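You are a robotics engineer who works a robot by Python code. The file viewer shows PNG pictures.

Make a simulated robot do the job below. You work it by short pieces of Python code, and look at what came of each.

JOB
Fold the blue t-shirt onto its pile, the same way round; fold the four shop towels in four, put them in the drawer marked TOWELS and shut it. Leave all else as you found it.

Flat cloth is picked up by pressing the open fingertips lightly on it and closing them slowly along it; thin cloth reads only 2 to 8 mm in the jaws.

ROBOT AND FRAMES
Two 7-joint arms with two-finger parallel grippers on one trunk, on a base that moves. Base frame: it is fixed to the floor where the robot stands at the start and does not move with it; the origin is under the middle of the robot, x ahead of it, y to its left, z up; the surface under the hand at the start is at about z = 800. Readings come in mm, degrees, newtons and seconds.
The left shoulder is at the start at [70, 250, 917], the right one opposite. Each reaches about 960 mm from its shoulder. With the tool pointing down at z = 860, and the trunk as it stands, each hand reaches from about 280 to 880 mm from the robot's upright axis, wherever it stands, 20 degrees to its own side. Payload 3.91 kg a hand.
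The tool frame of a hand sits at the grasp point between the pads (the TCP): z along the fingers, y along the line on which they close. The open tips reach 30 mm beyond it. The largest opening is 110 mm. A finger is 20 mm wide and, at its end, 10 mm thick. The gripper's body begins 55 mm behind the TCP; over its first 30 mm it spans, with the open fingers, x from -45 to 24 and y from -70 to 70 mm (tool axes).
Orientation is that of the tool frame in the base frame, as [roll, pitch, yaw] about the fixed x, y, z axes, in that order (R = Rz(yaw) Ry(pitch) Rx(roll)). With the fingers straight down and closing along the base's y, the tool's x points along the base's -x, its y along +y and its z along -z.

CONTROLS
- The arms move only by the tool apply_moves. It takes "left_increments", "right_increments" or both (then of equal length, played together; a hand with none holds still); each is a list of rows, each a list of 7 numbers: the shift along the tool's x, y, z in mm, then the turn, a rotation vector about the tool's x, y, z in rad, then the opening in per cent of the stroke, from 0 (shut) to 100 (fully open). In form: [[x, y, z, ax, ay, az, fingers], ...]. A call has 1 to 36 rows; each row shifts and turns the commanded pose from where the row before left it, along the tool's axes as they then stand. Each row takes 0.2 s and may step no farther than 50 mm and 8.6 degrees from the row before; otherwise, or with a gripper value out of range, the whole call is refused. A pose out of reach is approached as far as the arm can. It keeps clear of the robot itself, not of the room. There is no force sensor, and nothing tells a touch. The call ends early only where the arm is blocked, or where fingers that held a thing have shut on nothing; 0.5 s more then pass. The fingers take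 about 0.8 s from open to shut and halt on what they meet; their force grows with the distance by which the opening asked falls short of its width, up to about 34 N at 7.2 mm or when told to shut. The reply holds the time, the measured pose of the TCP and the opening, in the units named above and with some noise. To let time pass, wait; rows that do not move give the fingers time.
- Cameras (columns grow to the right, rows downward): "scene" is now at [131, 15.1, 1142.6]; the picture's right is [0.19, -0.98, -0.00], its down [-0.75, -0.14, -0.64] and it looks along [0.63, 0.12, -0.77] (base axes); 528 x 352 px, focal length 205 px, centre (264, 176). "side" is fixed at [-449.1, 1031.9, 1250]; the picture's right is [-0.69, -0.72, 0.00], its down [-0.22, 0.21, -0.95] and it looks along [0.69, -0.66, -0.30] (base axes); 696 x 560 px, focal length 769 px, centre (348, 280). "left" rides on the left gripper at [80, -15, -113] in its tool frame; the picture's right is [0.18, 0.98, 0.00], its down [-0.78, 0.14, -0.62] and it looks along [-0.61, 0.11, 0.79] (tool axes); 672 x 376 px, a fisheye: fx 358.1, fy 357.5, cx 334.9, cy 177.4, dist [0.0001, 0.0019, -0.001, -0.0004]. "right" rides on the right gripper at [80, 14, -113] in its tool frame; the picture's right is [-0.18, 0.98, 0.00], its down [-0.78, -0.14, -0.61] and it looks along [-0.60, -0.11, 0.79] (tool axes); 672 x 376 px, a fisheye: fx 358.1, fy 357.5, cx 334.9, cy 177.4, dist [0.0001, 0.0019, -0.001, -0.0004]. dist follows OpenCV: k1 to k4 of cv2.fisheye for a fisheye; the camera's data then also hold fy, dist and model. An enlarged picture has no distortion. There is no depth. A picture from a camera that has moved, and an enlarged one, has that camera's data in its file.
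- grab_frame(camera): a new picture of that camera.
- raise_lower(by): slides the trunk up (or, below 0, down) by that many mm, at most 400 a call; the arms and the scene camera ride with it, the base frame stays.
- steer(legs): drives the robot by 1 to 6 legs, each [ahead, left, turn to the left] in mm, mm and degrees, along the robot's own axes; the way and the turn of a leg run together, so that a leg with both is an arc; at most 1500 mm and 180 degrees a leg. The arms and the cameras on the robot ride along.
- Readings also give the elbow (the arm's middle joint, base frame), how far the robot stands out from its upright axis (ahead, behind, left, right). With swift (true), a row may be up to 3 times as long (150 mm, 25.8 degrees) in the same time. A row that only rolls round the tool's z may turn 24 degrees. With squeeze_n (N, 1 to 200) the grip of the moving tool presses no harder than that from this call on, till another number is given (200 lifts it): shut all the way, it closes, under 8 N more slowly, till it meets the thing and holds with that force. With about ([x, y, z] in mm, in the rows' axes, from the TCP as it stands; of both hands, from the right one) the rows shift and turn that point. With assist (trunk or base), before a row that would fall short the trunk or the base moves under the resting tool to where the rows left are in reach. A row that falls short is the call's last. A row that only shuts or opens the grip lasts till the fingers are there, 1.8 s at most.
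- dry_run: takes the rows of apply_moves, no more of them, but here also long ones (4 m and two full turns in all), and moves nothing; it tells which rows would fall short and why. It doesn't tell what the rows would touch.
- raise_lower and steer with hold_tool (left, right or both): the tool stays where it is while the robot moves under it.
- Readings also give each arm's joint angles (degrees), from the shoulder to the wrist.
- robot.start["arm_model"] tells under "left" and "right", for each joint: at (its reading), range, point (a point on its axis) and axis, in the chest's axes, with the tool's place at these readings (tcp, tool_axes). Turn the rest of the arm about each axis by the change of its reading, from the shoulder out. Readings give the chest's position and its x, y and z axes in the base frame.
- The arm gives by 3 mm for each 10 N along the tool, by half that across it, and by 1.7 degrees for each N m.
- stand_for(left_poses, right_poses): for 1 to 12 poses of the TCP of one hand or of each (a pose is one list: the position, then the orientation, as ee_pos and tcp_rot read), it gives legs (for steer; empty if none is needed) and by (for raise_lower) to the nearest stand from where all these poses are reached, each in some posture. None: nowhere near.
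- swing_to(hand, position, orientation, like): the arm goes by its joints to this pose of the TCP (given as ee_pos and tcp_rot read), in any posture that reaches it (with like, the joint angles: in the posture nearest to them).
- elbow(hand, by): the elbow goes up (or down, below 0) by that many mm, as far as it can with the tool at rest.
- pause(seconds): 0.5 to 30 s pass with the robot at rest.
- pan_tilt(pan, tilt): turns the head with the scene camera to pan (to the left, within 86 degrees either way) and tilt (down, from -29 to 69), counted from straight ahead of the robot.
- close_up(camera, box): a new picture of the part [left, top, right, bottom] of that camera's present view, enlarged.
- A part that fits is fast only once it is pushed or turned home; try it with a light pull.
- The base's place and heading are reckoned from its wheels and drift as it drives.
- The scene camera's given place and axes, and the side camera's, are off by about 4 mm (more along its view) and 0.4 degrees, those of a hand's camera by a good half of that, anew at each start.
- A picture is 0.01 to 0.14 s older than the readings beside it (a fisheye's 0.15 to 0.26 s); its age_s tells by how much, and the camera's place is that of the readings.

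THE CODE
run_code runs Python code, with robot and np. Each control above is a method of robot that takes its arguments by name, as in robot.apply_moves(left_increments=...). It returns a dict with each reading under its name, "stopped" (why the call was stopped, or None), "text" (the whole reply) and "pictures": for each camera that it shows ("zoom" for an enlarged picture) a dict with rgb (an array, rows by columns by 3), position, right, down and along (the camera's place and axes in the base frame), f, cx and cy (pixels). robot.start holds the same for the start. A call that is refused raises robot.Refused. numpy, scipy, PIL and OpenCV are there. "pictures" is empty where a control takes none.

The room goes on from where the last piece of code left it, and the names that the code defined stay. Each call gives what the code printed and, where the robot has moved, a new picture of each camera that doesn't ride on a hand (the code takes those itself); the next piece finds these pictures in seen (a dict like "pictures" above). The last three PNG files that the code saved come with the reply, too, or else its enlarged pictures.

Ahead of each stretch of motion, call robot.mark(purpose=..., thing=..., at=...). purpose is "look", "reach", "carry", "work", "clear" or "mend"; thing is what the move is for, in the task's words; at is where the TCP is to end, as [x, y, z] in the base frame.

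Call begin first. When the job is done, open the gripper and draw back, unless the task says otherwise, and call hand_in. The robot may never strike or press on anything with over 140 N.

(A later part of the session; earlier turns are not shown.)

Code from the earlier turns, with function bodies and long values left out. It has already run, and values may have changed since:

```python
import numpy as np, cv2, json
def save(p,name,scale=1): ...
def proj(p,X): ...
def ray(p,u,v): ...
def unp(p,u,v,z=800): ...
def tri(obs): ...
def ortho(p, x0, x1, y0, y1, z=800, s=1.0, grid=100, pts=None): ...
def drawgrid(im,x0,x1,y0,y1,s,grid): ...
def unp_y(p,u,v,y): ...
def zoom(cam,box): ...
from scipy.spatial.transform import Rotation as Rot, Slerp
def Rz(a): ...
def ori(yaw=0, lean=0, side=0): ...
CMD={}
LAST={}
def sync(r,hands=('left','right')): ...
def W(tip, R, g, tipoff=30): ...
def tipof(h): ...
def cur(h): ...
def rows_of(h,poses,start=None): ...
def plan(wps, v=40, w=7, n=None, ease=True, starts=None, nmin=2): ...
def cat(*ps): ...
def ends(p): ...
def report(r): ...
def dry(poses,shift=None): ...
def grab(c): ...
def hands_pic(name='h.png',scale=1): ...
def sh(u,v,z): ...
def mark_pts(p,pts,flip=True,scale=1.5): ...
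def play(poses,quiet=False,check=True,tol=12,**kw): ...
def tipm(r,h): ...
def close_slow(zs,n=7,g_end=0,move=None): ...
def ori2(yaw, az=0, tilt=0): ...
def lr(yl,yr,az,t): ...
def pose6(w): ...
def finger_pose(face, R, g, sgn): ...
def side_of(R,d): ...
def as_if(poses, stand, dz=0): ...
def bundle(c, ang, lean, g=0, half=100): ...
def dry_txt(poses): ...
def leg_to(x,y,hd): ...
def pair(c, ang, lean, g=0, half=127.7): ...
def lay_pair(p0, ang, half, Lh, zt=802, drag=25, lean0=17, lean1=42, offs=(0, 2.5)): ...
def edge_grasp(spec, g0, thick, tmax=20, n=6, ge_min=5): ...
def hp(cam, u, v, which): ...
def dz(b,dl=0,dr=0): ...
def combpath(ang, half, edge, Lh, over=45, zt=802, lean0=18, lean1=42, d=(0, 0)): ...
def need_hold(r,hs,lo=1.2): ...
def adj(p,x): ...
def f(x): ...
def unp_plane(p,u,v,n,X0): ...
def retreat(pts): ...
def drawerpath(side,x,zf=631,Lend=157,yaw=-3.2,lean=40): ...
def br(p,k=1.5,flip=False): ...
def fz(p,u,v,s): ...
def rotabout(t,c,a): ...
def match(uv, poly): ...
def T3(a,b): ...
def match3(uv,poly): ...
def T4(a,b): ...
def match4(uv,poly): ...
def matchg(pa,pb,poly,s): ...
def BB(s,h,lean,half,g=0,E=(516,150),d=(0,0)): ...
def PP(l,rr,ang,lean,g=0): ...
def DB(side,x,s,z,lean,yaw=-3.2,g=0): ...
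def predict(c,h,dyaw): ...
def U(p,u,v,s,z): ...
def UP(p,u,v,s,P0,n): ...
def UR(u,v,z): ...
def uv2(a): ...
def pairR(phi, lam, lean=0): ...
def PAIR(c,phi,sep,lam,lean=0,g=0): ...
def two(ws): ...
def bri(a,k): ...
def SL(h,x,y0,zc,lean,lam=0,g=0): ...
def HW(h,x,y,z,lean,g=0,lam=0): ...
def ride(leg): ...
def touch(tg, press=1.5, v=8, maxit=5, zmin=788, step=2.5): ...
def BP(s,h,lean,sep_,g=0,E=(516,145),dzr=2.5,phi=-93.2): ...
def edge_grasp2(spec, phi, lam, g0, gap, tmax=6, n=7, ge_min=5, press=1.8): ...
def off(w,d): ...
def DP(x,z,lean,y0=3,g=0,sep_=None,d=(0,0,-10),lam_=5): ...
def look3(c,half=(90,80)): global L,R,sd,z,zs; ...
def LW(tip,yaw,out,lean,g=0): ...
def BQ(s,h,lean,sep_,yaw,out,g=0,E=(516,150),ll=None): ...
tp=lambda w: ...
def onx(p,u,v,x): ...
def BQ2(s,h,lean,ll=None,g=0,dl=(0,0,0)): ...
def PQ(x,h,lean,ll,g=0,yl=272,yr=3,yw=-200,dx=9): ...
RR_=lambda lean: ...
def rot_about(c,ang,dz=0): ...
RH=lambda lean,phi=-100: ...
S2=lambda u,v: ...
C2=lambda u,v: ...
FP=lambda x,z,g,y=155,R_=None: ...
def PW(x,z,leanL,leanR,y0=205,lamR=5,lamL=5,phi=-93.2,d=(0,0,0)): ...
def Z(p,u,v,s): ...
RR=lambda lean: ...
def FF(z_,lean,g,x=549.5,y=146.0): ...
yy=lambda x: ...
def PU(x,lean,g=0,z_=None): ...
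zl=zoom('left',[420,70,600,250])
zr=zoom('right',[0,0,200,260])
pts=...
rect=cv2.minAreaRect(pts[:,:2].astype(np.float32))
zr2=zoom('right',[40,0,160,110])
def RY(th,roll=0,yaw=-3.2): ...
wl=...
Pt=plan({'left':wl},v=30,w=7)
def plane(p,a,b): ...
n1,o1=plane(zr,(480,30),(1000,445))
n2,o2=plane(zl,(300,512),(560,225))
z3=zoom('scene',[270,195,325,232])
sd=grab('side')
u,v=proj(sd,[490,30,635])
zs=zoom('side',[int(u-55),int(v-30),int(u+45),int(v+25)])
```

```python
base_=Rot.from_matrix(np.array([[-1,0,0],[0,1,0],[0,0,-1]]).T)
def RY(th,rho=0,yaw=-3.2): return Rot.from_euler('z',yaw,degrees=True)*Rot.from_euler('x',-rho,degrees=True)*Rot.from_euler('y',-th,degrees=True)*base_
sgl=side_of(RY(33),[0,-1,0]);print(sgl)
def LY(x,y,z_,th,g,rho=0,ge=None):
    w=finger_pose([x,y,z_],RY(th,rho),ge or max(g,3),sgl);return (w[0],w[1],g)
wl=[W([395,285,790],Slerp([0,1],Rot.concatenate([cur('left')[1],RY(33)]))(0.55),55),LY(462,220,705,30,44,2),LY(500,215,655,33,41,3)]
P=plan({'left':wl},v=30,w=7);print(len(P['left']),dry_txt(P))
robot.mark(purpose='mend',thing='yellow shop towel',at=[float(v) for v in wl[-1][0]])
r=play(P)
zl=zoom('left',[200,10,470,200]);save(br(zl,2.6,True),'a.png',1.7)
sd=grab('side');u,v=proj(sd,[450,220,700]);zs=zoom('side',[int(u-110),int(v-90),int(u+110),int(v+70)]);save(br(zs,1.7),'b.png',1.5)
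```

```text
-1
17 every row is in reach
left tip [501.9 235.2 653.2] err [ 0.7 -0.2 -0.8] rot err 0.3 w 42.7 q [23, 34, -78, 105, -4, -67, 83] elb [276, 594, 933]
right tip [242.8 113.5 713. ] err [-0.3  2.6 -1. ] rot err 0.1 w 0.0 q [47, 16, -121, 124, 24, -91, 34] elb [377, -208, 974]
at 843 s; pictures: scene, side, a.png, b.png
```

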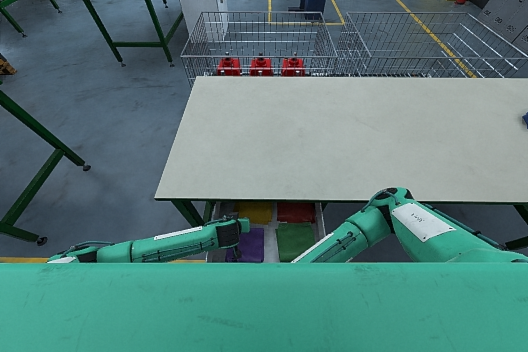

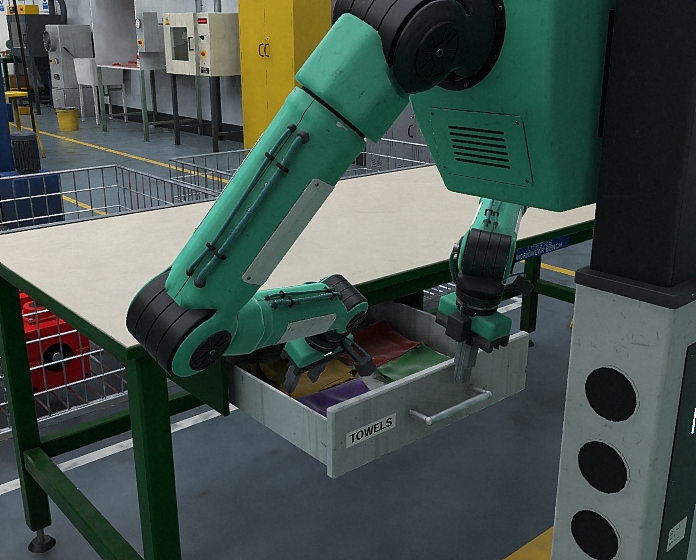

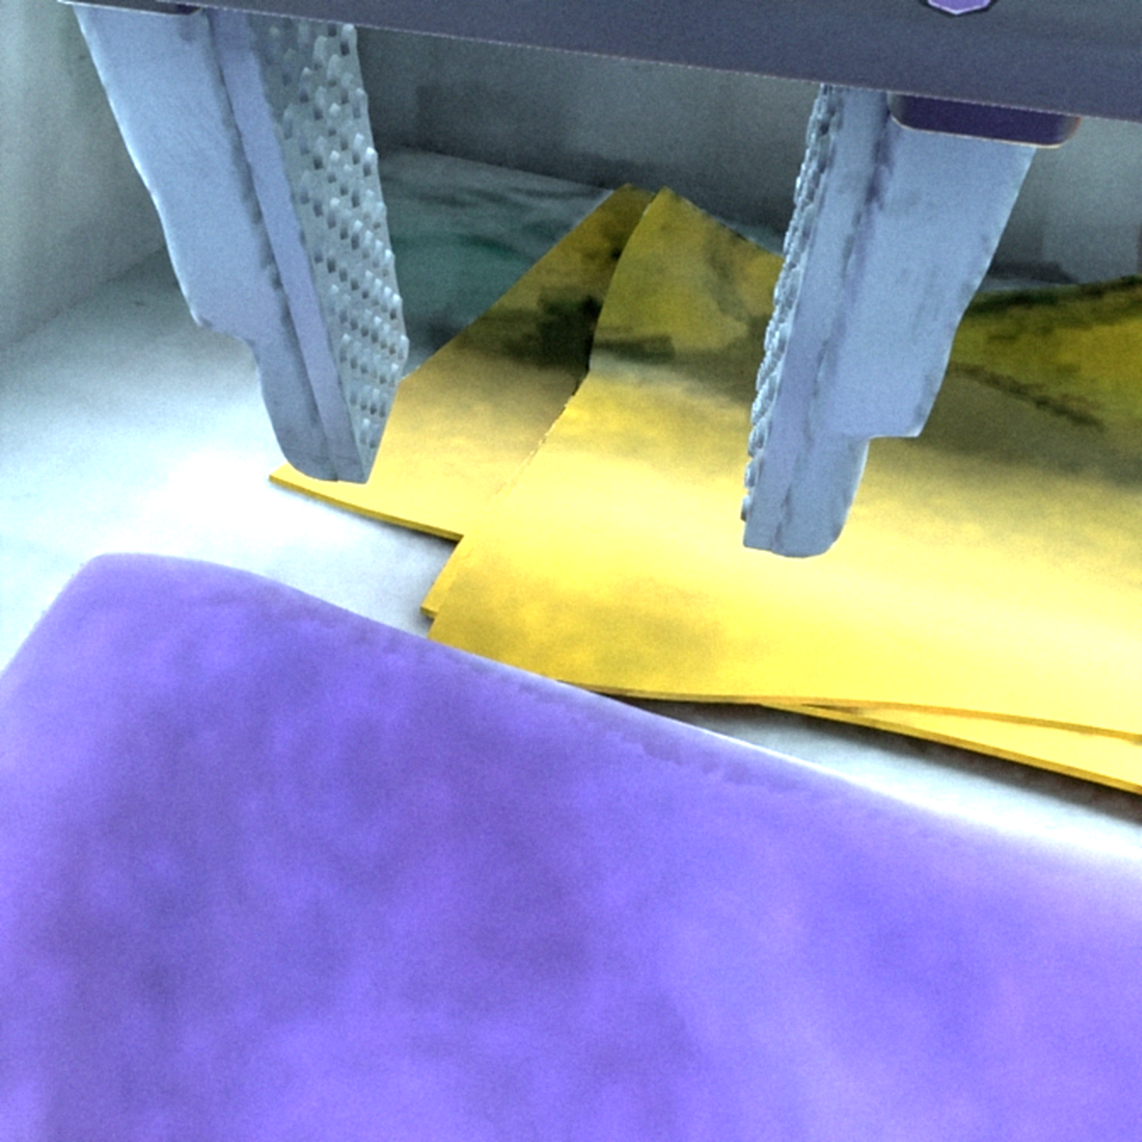

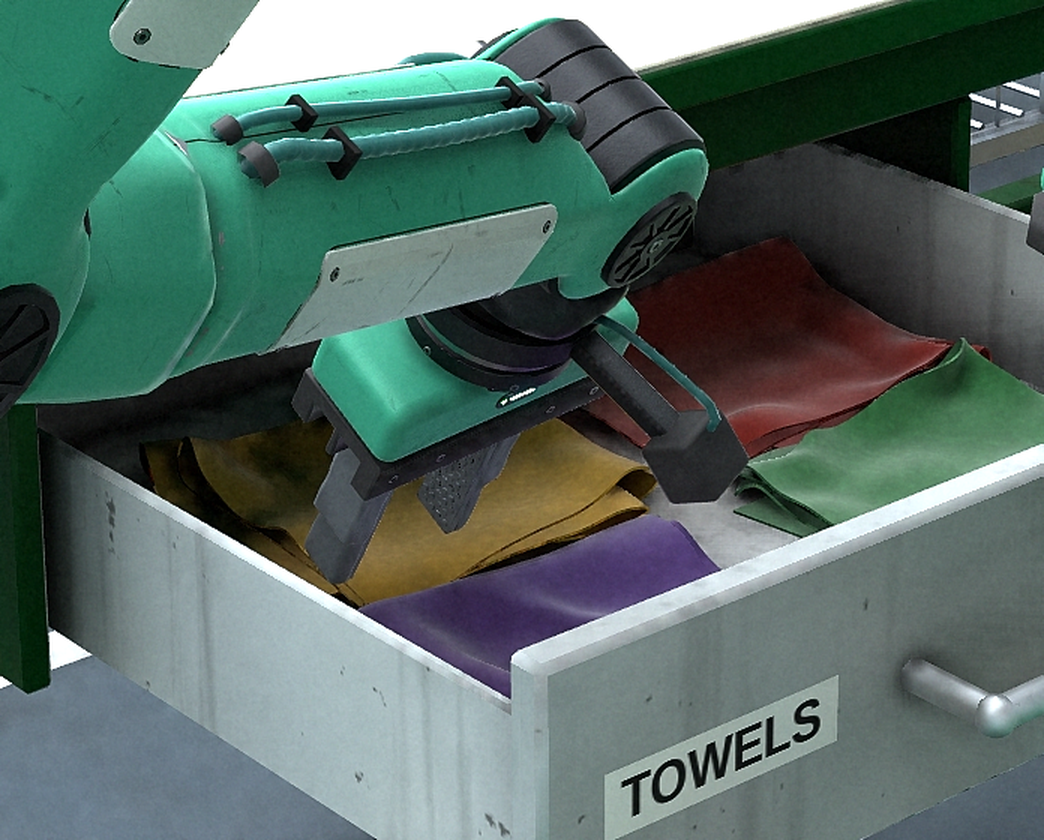

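```python
for nm,px,zz in [('c1',(270,478),624),('l1 front',(462,541),624),('c3',(421,611),625),('l4 edge',(432,635),627),('l4 edge',(470,535),627),('l4 edge',(575,400),629),('l4 front',(620,697),627),('l3 front',(770,707),626),('l3 front',(1140,792),626)]:
    print(nm,U(zl,px[0],px[1],1.7,zz))
t=tipm(LAST,'left');Rm=cur('left')[1]
for s_ in (-1,1): 
    q=t+Rm.apply([10,s_*21.3,0]);u,v=proj(zl,q);print(q.round(1),(672-u)*1.7,(672-v)*1.7)
```

```text
c1 [531.7 280.1 624. ]
l1 front [524.3 249.1 624. ]
c3 [504.3 251.1 625. ]
l4 edge [497.  248.4 627. ]
l4 edge [521.5 247.8 627. ]
l4 edge [567.5 237.3 629. ]
l4 front [491.9 224.1 627. ]
l3 front [496.9 205.3 626. ]
l3 front [494.2 160.1 626. ]
[492.3 214.1 648.9] 736.640148239197 556.0132945930542
[494.7 256.6 646.7] 380.5827788768575 495.3745383172126
at 843 s; pictures: none, as the robot has not moved
```

```python
X0,Yi=517,217.5
robot.mark(purpose='mend',thing='yellow shop towel',at=[float(v) for v in LY(X0,Yi,629,33,39,3.3)[0]])
r=play(plan({'left':[LY(X0-1,Yi,637,33,39,3.3)]},n=2),quiet=True)
e0=np.array(r['left_ee_pos'])[2]-CMD['left']['p'][2];print('bias',e0)
for zc in (630,627.5,625,622.5):
    r=play(plan({'left':[LY(X0,Yi,zc,33,39,3.3)]},n=1),quiet=True)
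    e=np.array(r['left_ee_pos'])[2]-CMD['left']['p'][2];print(zc,e)
    if e-e0>0.9: break
zc_=zc+e-e0;print('contact at',zc_);report(r)
zl=zoom('left',[230,20,440,170]);save(br(zl,2.2,True),'a.png',1.7)
```

```text
bias -0.3958984245890633
630 4.704101575410959
contact at 635.1
left tip [518.4 235.7 633.7] err [ 0.1 -1.1  4.7] rot err 0.5 w 39.7 q [23, 32, -77, 100, -3, -63, 82] elb [278, 586, 930]
right tip [242.3 113.5 713. ] err [-0.8  2.6 -1. ] rot err 0.2 w 0.0 q [47, 16, -121, 124, 24, -91, 33] elb [377, -208, 974]
at 844 s; pictures: scene, side, a.png
```

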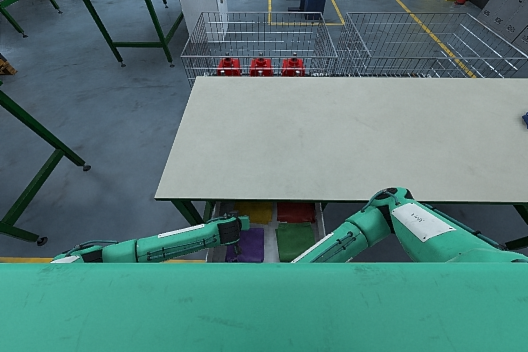

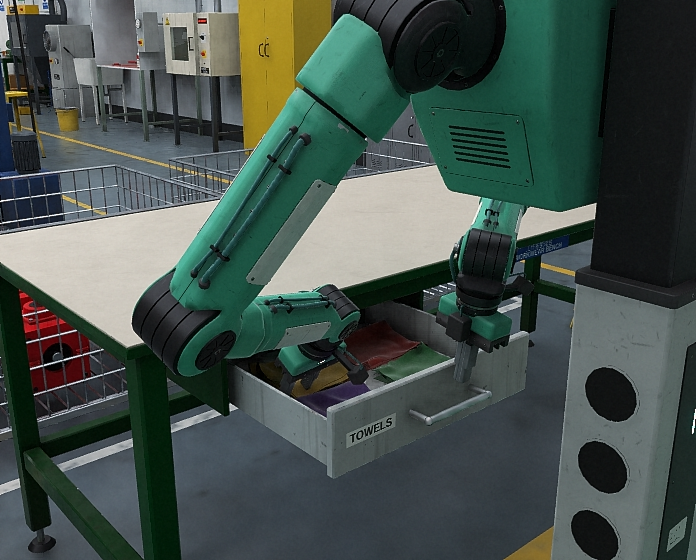

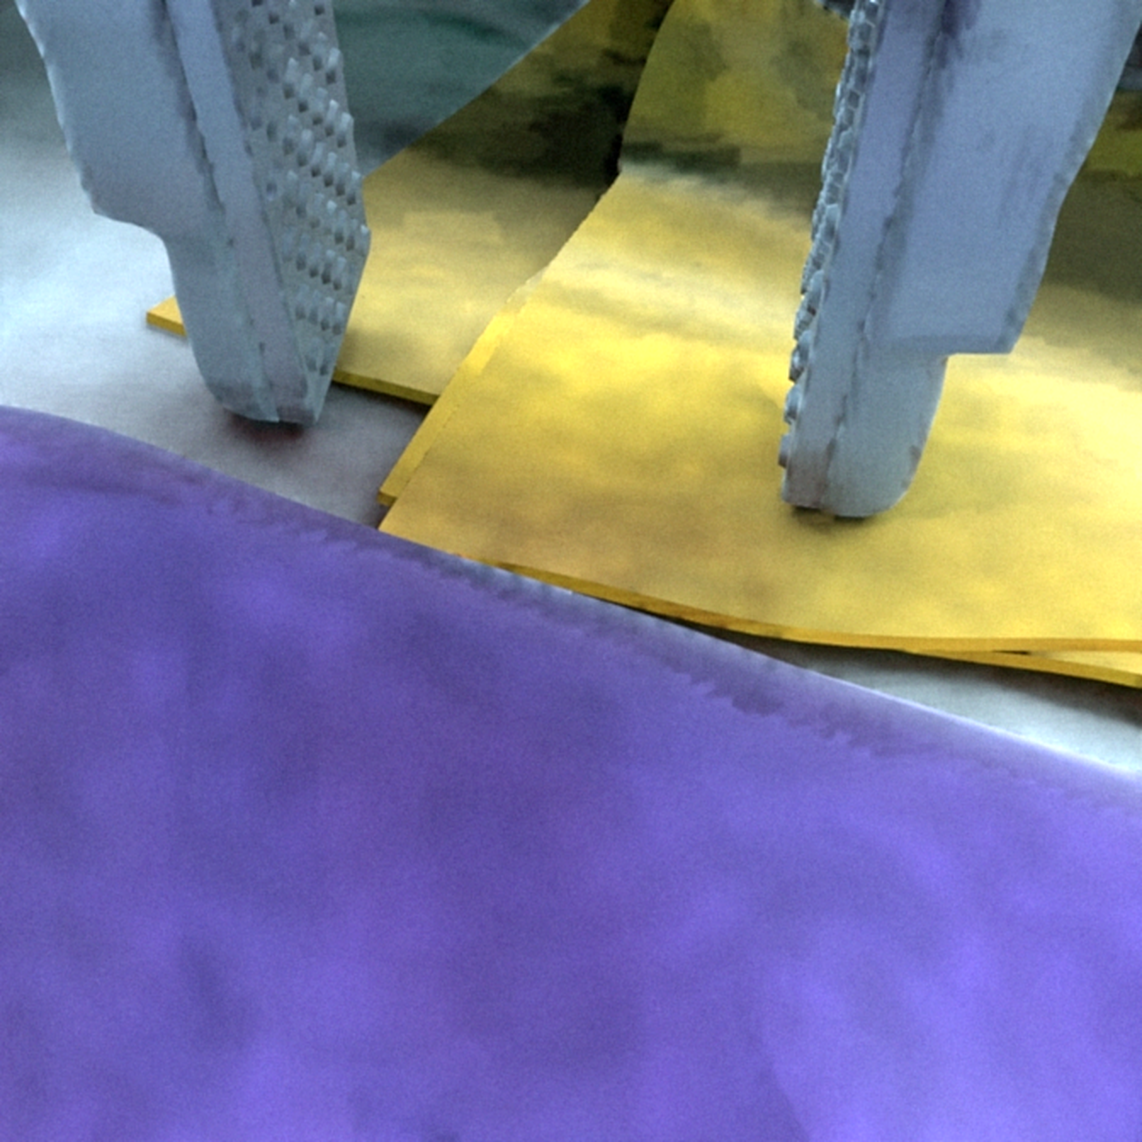

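```python
Rm=Rot.from_euler('xyz',r['left_tcp_rot'],degrees=True);print('rot err base',np.degrees((Rm*CMD['left']['R'].inv()).as_rotvec()).round(2))
t=tipm(r,'left');g=r['left_gripper_width']
for s_ in (-1,1): print((t+Rm.apply([10,s_*g/2,0])).round(1))
zl2=zoom('left',[345,70,405,130]);save(br(zl2,2.4,True),'a.png',1.4)
```

```text
rot err base [-0.31 -0.36  0.06]
[508.9 216.1 629.5]
[511.1 255.6 627. ]
at 844 s; pictures: a.png
```

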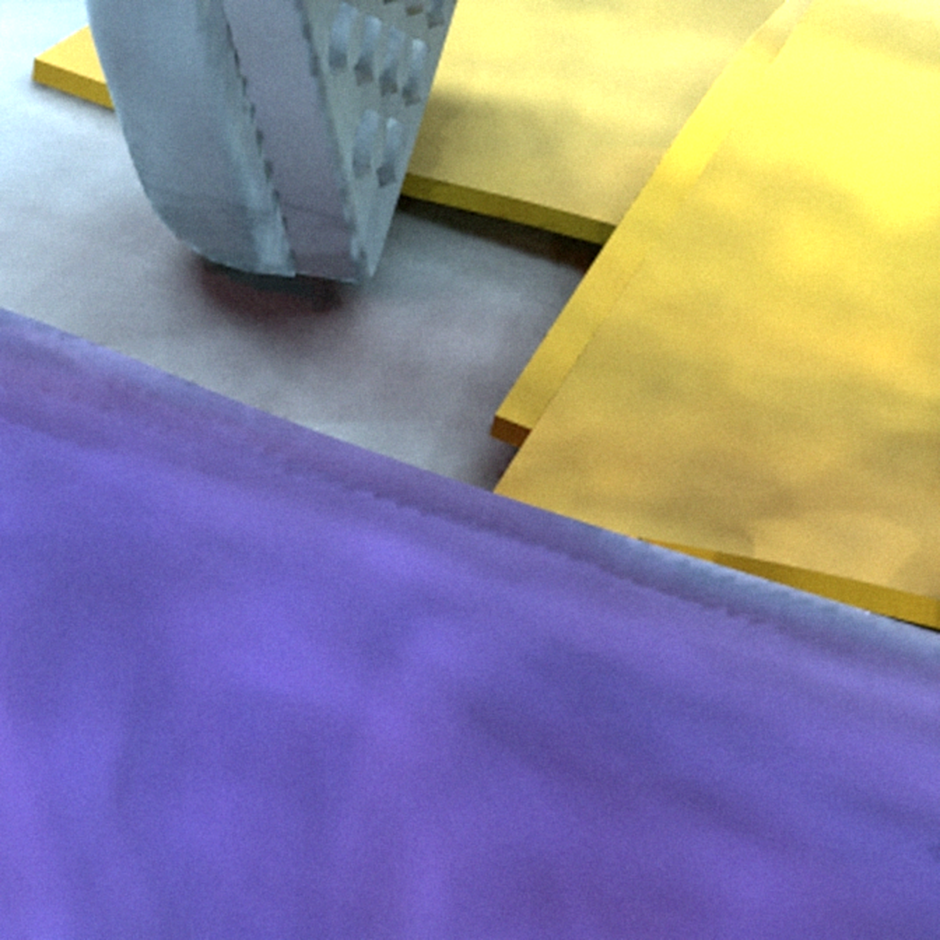

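```python
seq=[(38,5.8),(34,6.4),(29,7),(23,7.5),(17,7.5),(11,7)]
ws=[LY(X0,Yi,632.3,33,g,rho) for g,rho in seq]+[LY(X0,Yi,632.8,33,0,6,ge=5)]*2
robot.mark(purpose='mend',thing='yellow shop towel',at=[float(v) for v in ws[-1][0]])
r=play({'left':ws})
zl=zoom('left',[230,20,440,170]);save(br(zl,2.2,True),'a.png',1.7)
```

```text
left tip [518.2 219.7 634.6] err [ 0.9 -0.1  1.9] rot err 0.7 w 3.2 q [23, 32, -78, 100, -3, -61, 84] elb [280, 581, 927]
right tip [242.8 113.4 712.9] err [-0.3  2.5 -1.1] rot err 0.1 w 0.0 q [47, 16, -121, 124, 24, -91, 33] elb [377, -208, 974]
at 846 s; pictures: scene, side, a.png
```

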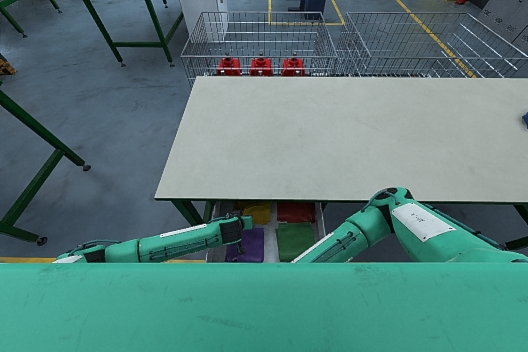

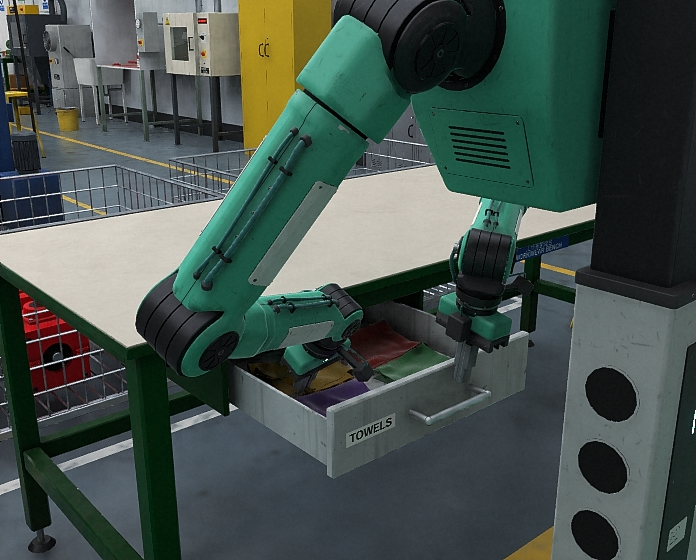

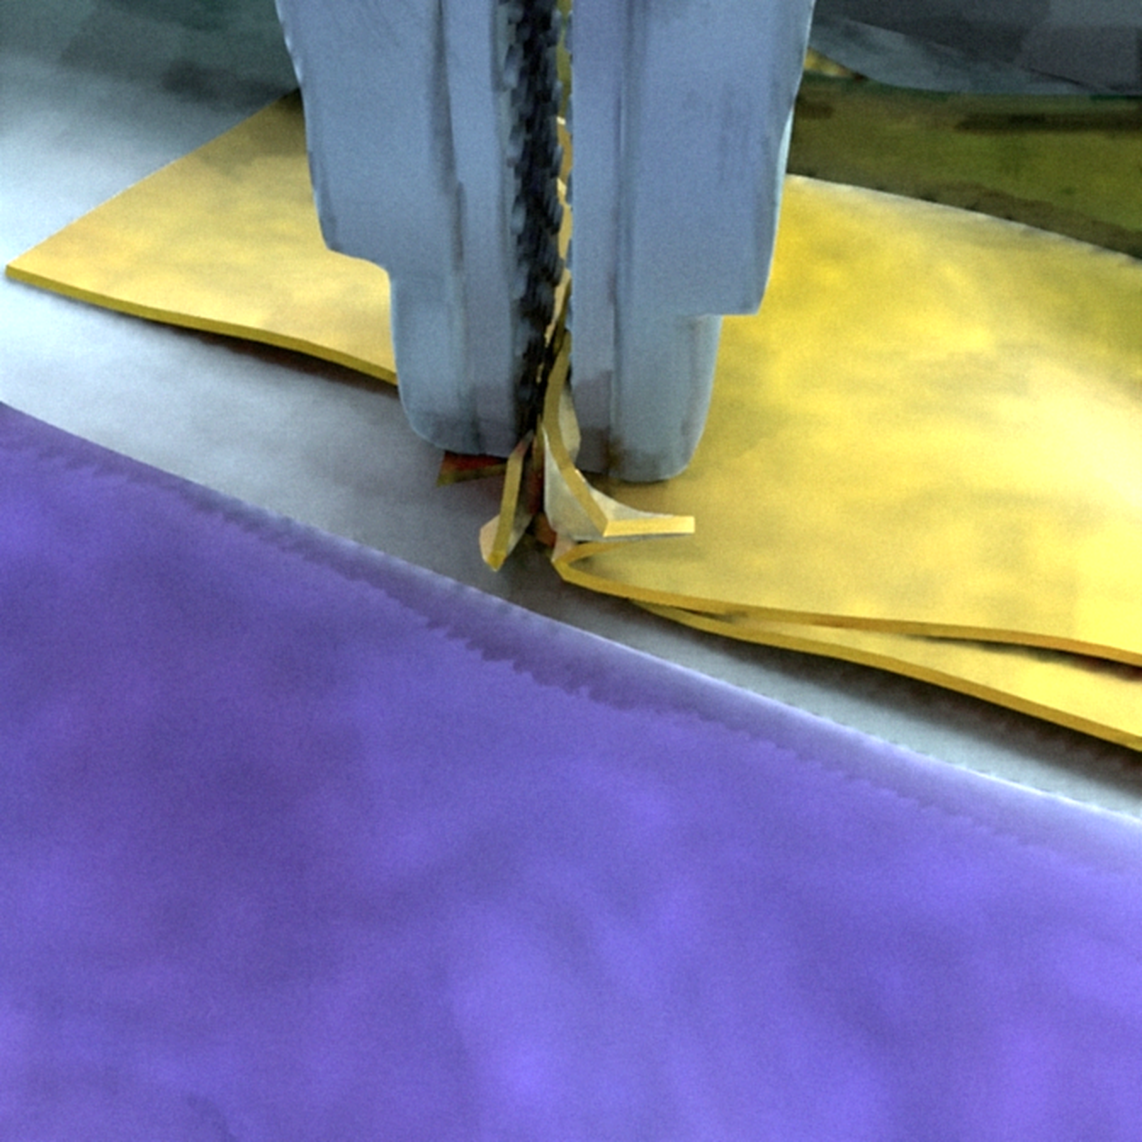

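```python
ws=[LY(518,219,648,35,0,4),LY(527,226,662,40,0,0)]
robot.mark(purpose='mend',thing='yellow shop towel',at=[float(v) for v in ws[-1][0]])
r=play(plan({'left':ws},v=12,w=4))
zl=zoom('left',[150,10,470,200]);save(br(zl,2.4,True),'a.png',1.7)
sd=grab('side');u,v=proj(sd,[550,200,650]);zs=zoom('side',[int(u-75),int(v-50),int(u+75),int(v+45)]);save(br(zs,2.2),'b.png',1.6)
```

```text
left tip [527.5 226.5 661.3] err [ 0.5 -0.9 -0.7] rot err 0.3 w 3.2 q [23, 31, -78, 102, -11, -69, 84] elb [280, 578, 925]
right tip [242.7 113.5 713.2] err [-0.4  2.6 -0.8] rot err 0.1 w 0.0 q [47, 16, -121, 124, 24, -92, 34] elb [377, -208, 974]
at 847 s; pictures: scene, side, a.png, b.png
```

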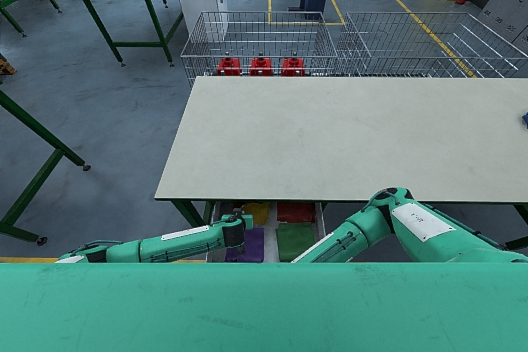

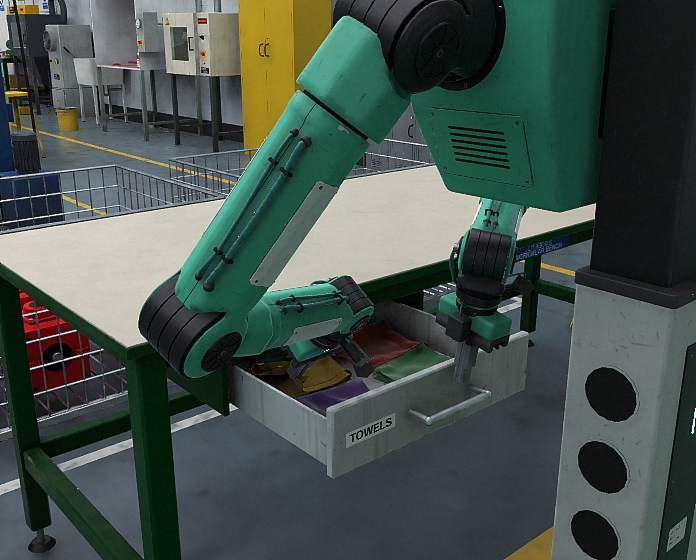

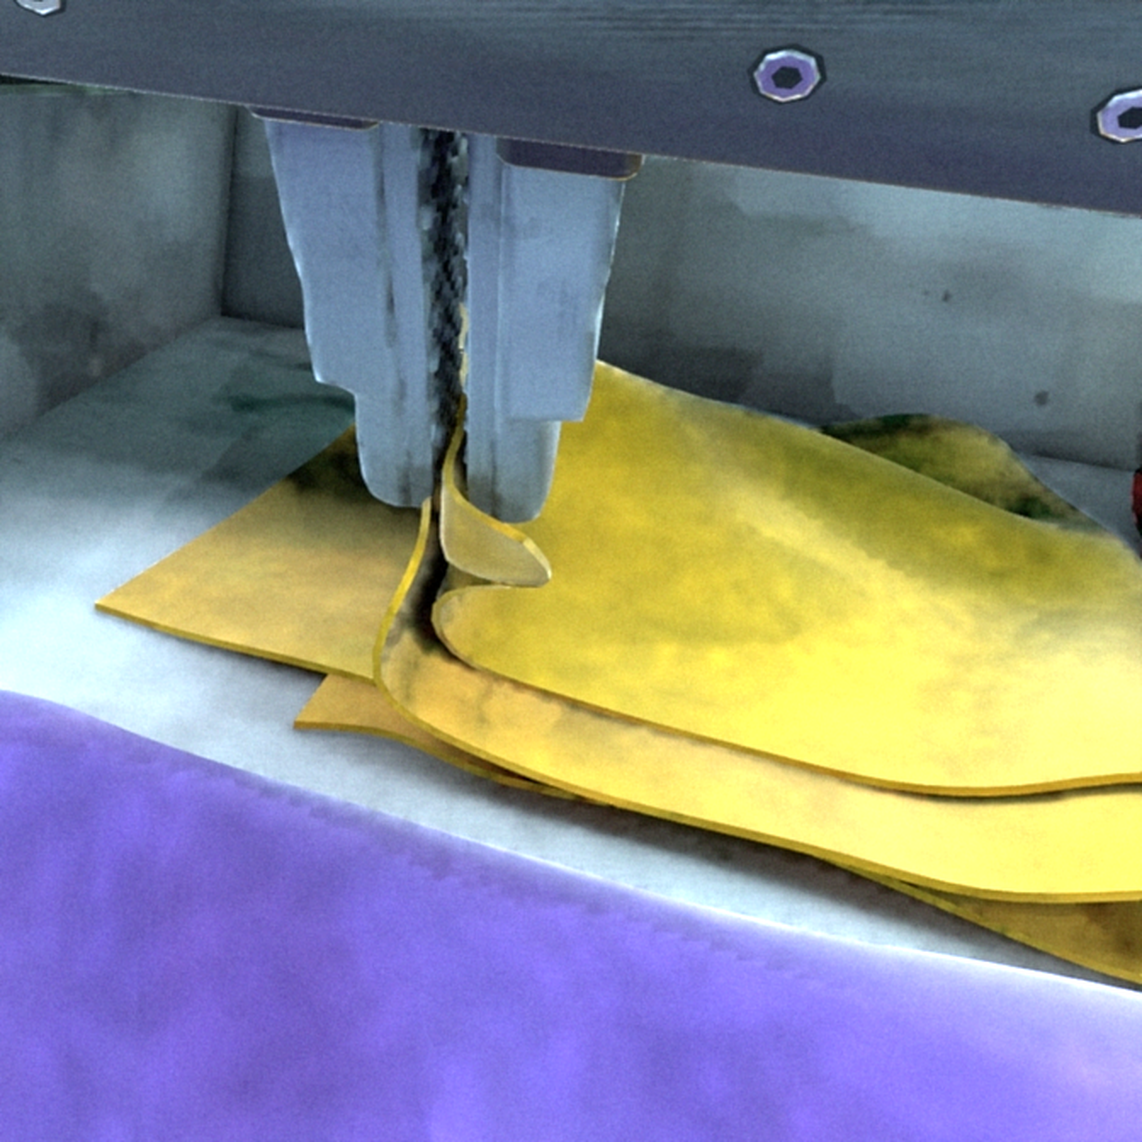

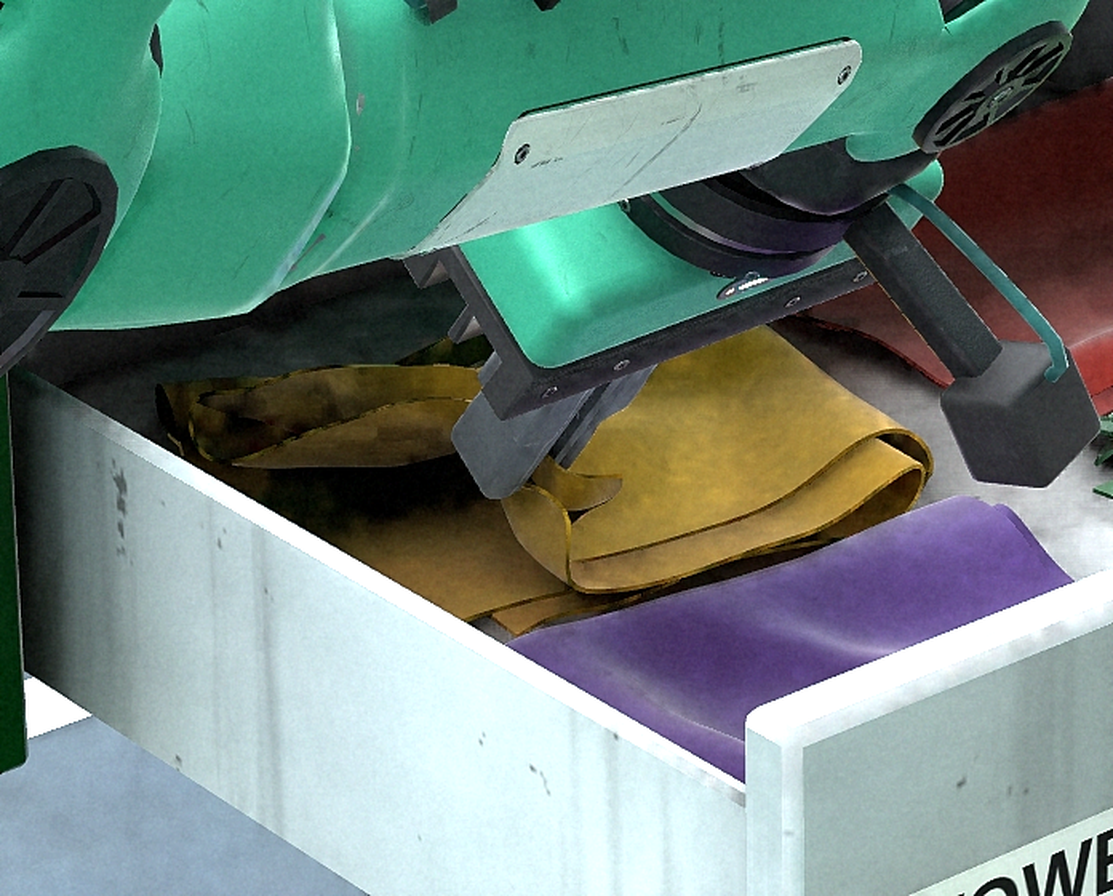

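```python
for nm,px,zz in [('c2',(96,606),626),('c1',(295,724),626),('l2 front',(370,680),627),('l1 front',(560,796),626)]:
    print(nm,U(zl,px[0],px[1],1.7,zz))
for zz in (635,640,645): print(zz,U(zl,378,672,1.7,zz),U(zl,700,825,1.7,zz),U(zl,700,737,1.7,zz))
S=grab('scene');u,v=proj(S,[520,190,640]);z=zoom('scene',[int(u-33),int(v-22),int(u+33),int(v+22)]);save(br(z,2),'a.png',2)
zr=zoom('right',[20,60,200,220]);save(br(zr,2.6,True),'b.png',1.5)
```

```text
c2 [531.1 283.6 626. ]
c1 [508.4 245.2 626. ]
l2 front [520.5 236.7 627. ]
l1 front [501.9 207.8 626. ]
635 [510.  234.5 635. ] [488.3 192.5 635. ] [506.3 190.2 635. ]
640 [501.9 233.7 640. ] [481.5 194.1 640. ] [498.4 192.  640. ]
645 [493.8 232.9 645. ] [474.7 195.8 645. ] [490.5 193.8 645. ]
at 847 s; pictures: a.png, b.png
```

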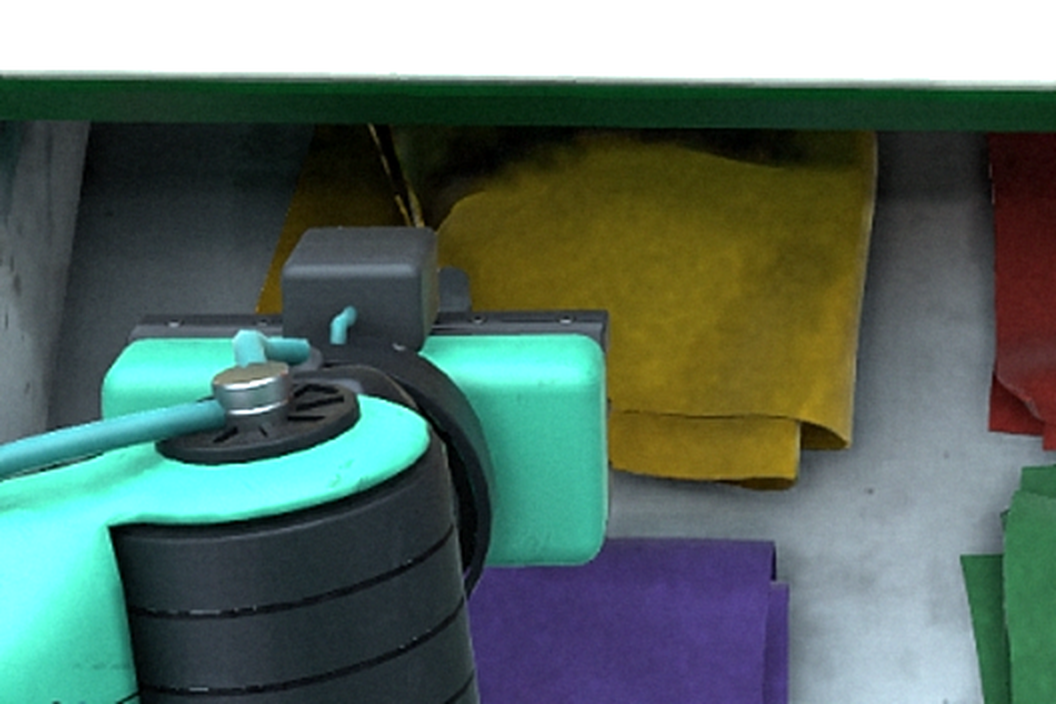

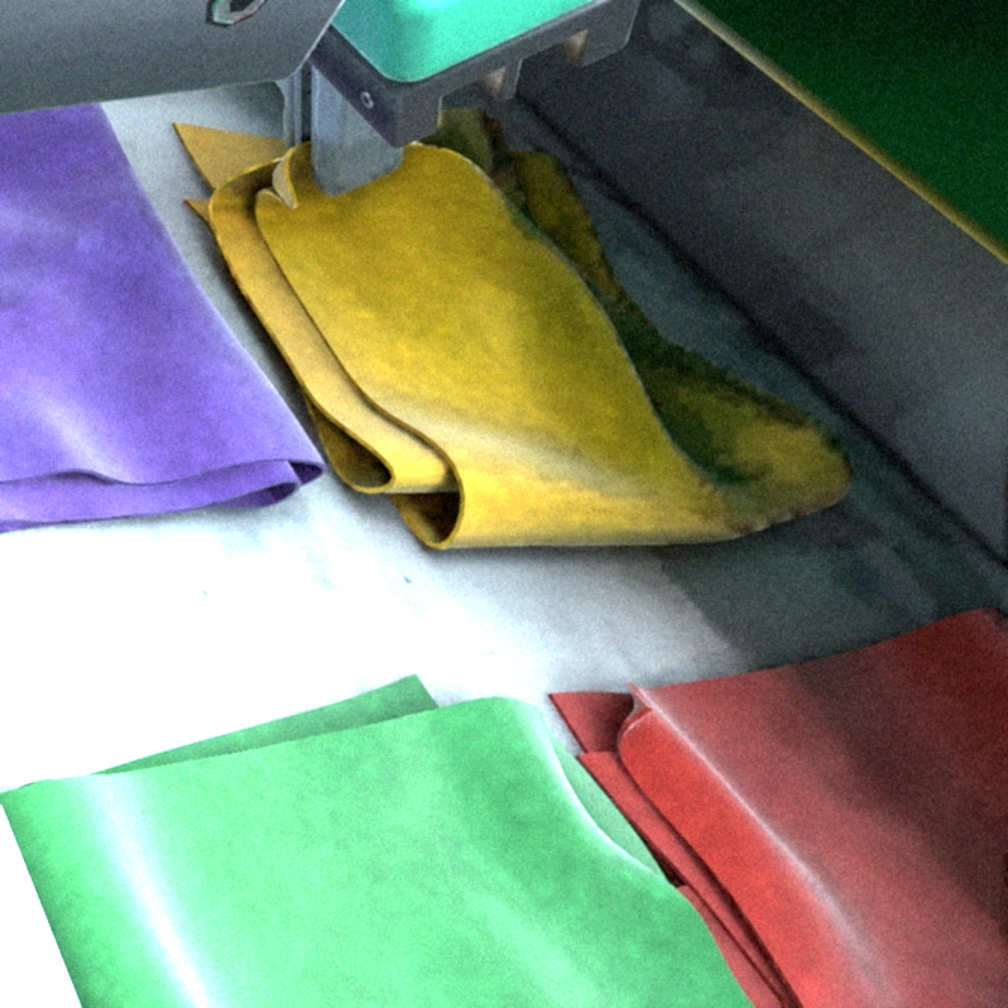

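```python
ws=[LY(535,235,660,43,0,-2),LY(541,239,650,45,0,-4),LY(541,238,642,45,0,-5)]
robot.mark(purpose='mend',thing='yellow shop towel',at=[float(v) for v in ws[-1][0]])
r=play(plan({'left':ws},v=9,w=4))
zl=zoom('left',[150,10,470,200]);save(br(zl,2.4,True),'a.png',1.5)
sd=grab('side');u,v=proj(sd,[550,200,650]);zs=zoom('side',[int(u-75),int(v-50),int(u+75),int(v+45)]);save(br(zs,2.2),'b.png',1.6)
zr=zoom('right',[20,60,200,220]);save(br(zr,2.6,True),'c.png',1.5)
```

```text
left tip [541.8 238.6 641.6] err [ 0.6 -0.8 -0.6] rot err 0.3 w 3.2 q [23, 30, -80, 97, -19, -69, 86] elb [279, 568, 919]
right tip [242.7 113.4 713.1] err [-0.4  2.5 -0.9] rot err 0.1 w 0.0 q [47, 16, -121, 124, 24, -92, 34] elb [377, -208, 973]
at 849 s; pictures: scene, side, a.png, b.png, c.png
```

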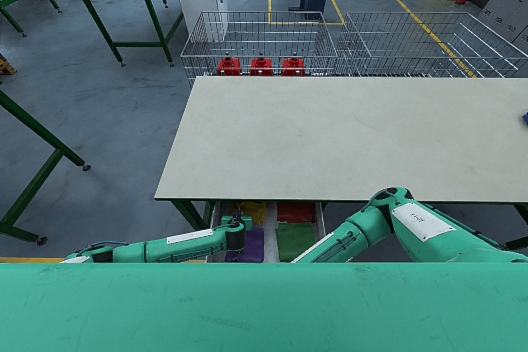

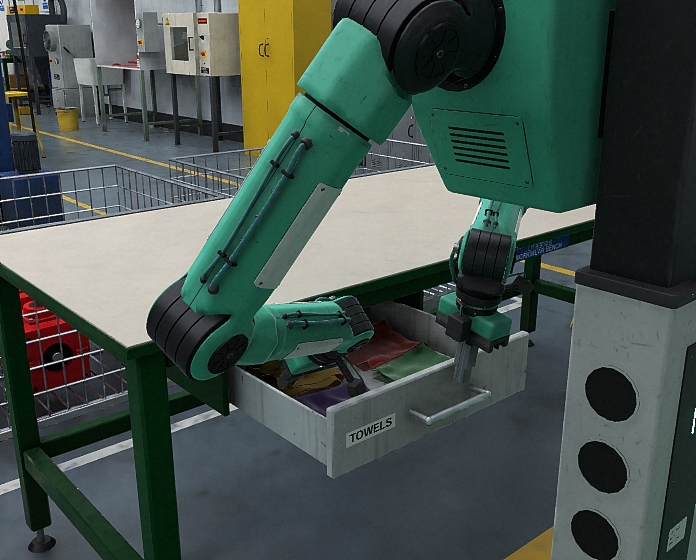

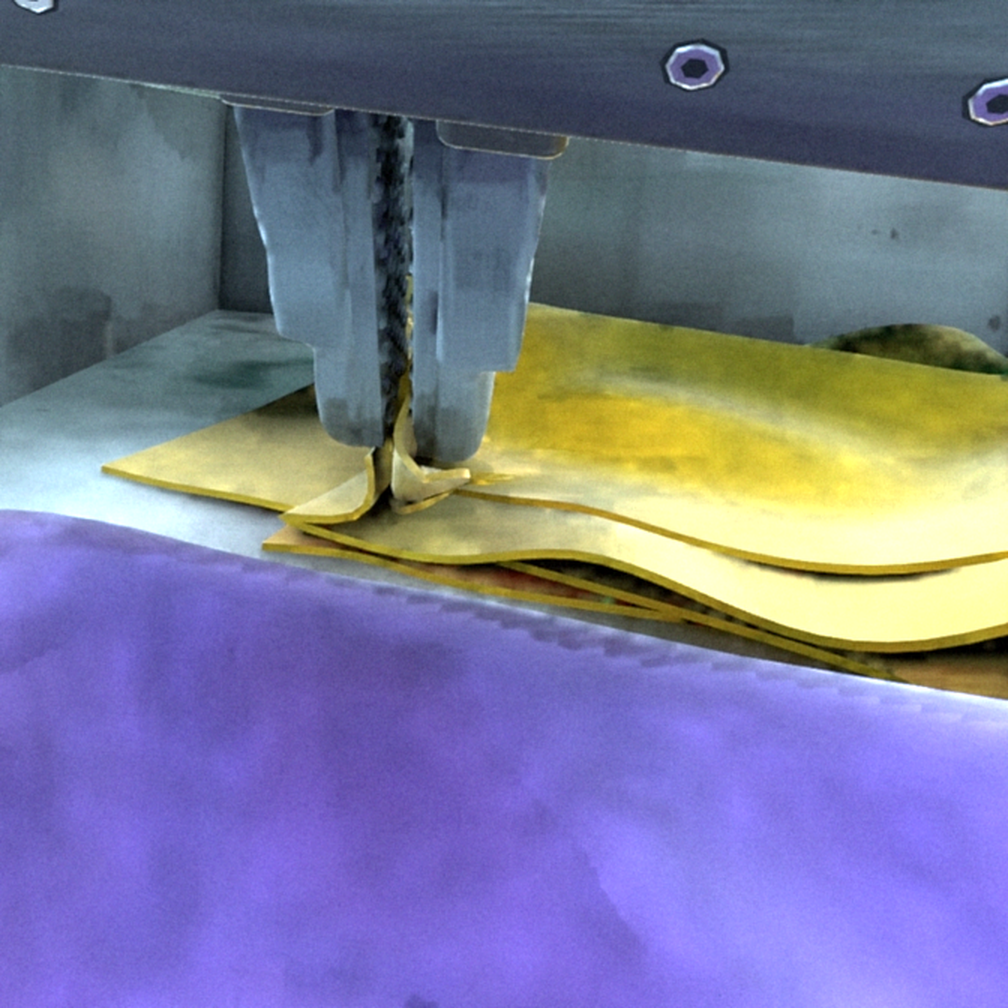

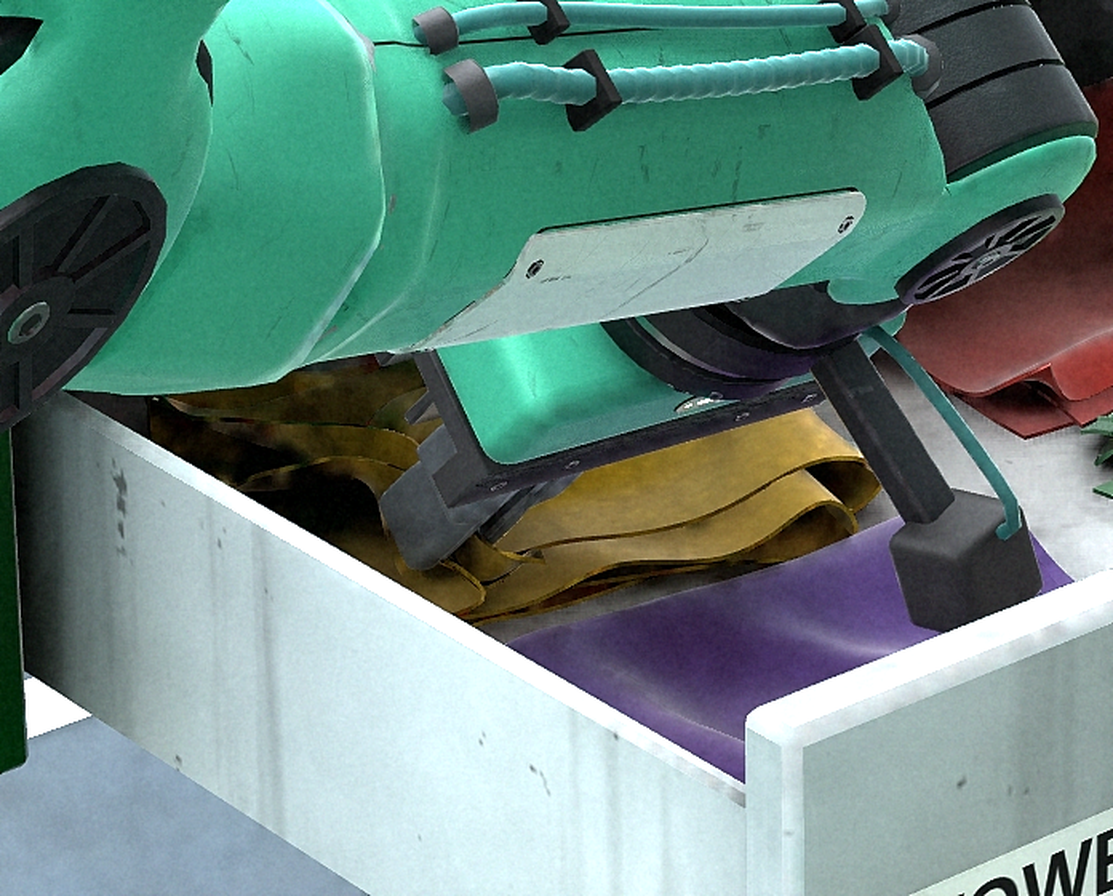

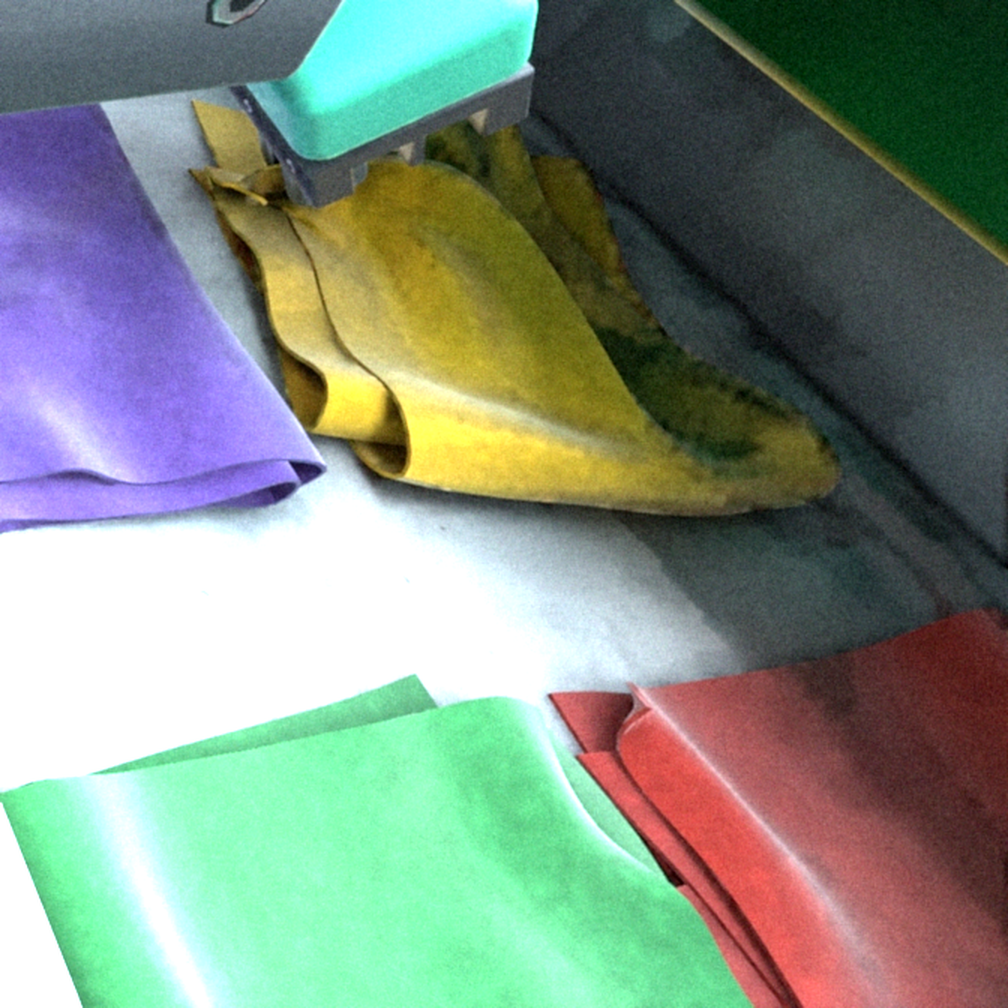

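```python
print('c2',U(zl,102,468,1.5,626),U(zr,191,100,1.5,626),'c1',U(zl,263,547,1.5,626),U(zr,189,170,1.5,626))
print('outer loop',U(zr,385,478,1.5,627),'inner',U(zr,308,432,1.5,627),'centre',U(zr,838,470,1.5,645))
print('centre top',tri([Z(zl,910,323,1.5),Z(zr,790,405,1.5)]))
for px in [(440,166),(530,245),(620,385)]:
    print(px,[U(zr,px[0],px[1],1.5,zz) for zz in (655,670,685)])
for px in [(540,305),(700,330),(1000,375)]:
    print(px,[U(zl,px[0],px[1],1.5,zz) for zz in (655,662,670)])
print(zl['position'],zr['position'])
sd=grab('side');u,v=proj(sd,[600,220,650]);zs=zoom('side',[int(u-50),int(v-30),int(u+40),int(v+35)]);save(br(zs,3.5),'b.png',1.6)
zr2=zoom('right',[40,110,140,210]);save(br(zr2,3.5,True),'a.png',1.5)
```

```text
c2 [544.2 293.6 626. ] [551.2 296.1 626. ] c1 [515.4 258.  626. ] [524.9 260.1 626. ]
outer loop [505.3 137.4 627. ] inner [491.5 154.4 627. ] centre [635.2 112.2 645. ]
centre top (array([619.00209811, 127.0566013 , 652.21916739]), [4.139155249631564, 4.1391552496315995])
(440, 166) [array([582. , 228.4, 655. ]), array([552.9, 213.7, 670. ]), array([523.7, 199.1, 685. ])]
(530, 245) [array([586.2, 193.2, 655. ]), array([556.7, 181.2, 670. ]), array([527.2, 169.3, 685. ])]
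(620, 385) [array([567.8, 141.9, 655. ]), array([539.7, 133.9, 670. ]), array([511.6, 125.8, 685. ])]
(540, 305) [array([573. , 216.2, 655. ]), array([526.1, 219.4, 662. ]), array([472.5, 222.9, 670. ])]
(700, 330) [array([553.2, 189.4, 655. ]), array([511.2, 199.1, 662. ]), array([463.2, 210.3, 670. ])]
(1000, 375) [array([527.5, 151.7, 655. ]), array([491.8, 170.8, 662. ]), array([451. , 192.6, 670. ])]
[383.3 228.9 683.3] [199.1  36.4 851.8]
at 849 s; pictures: b.png, a.png
```

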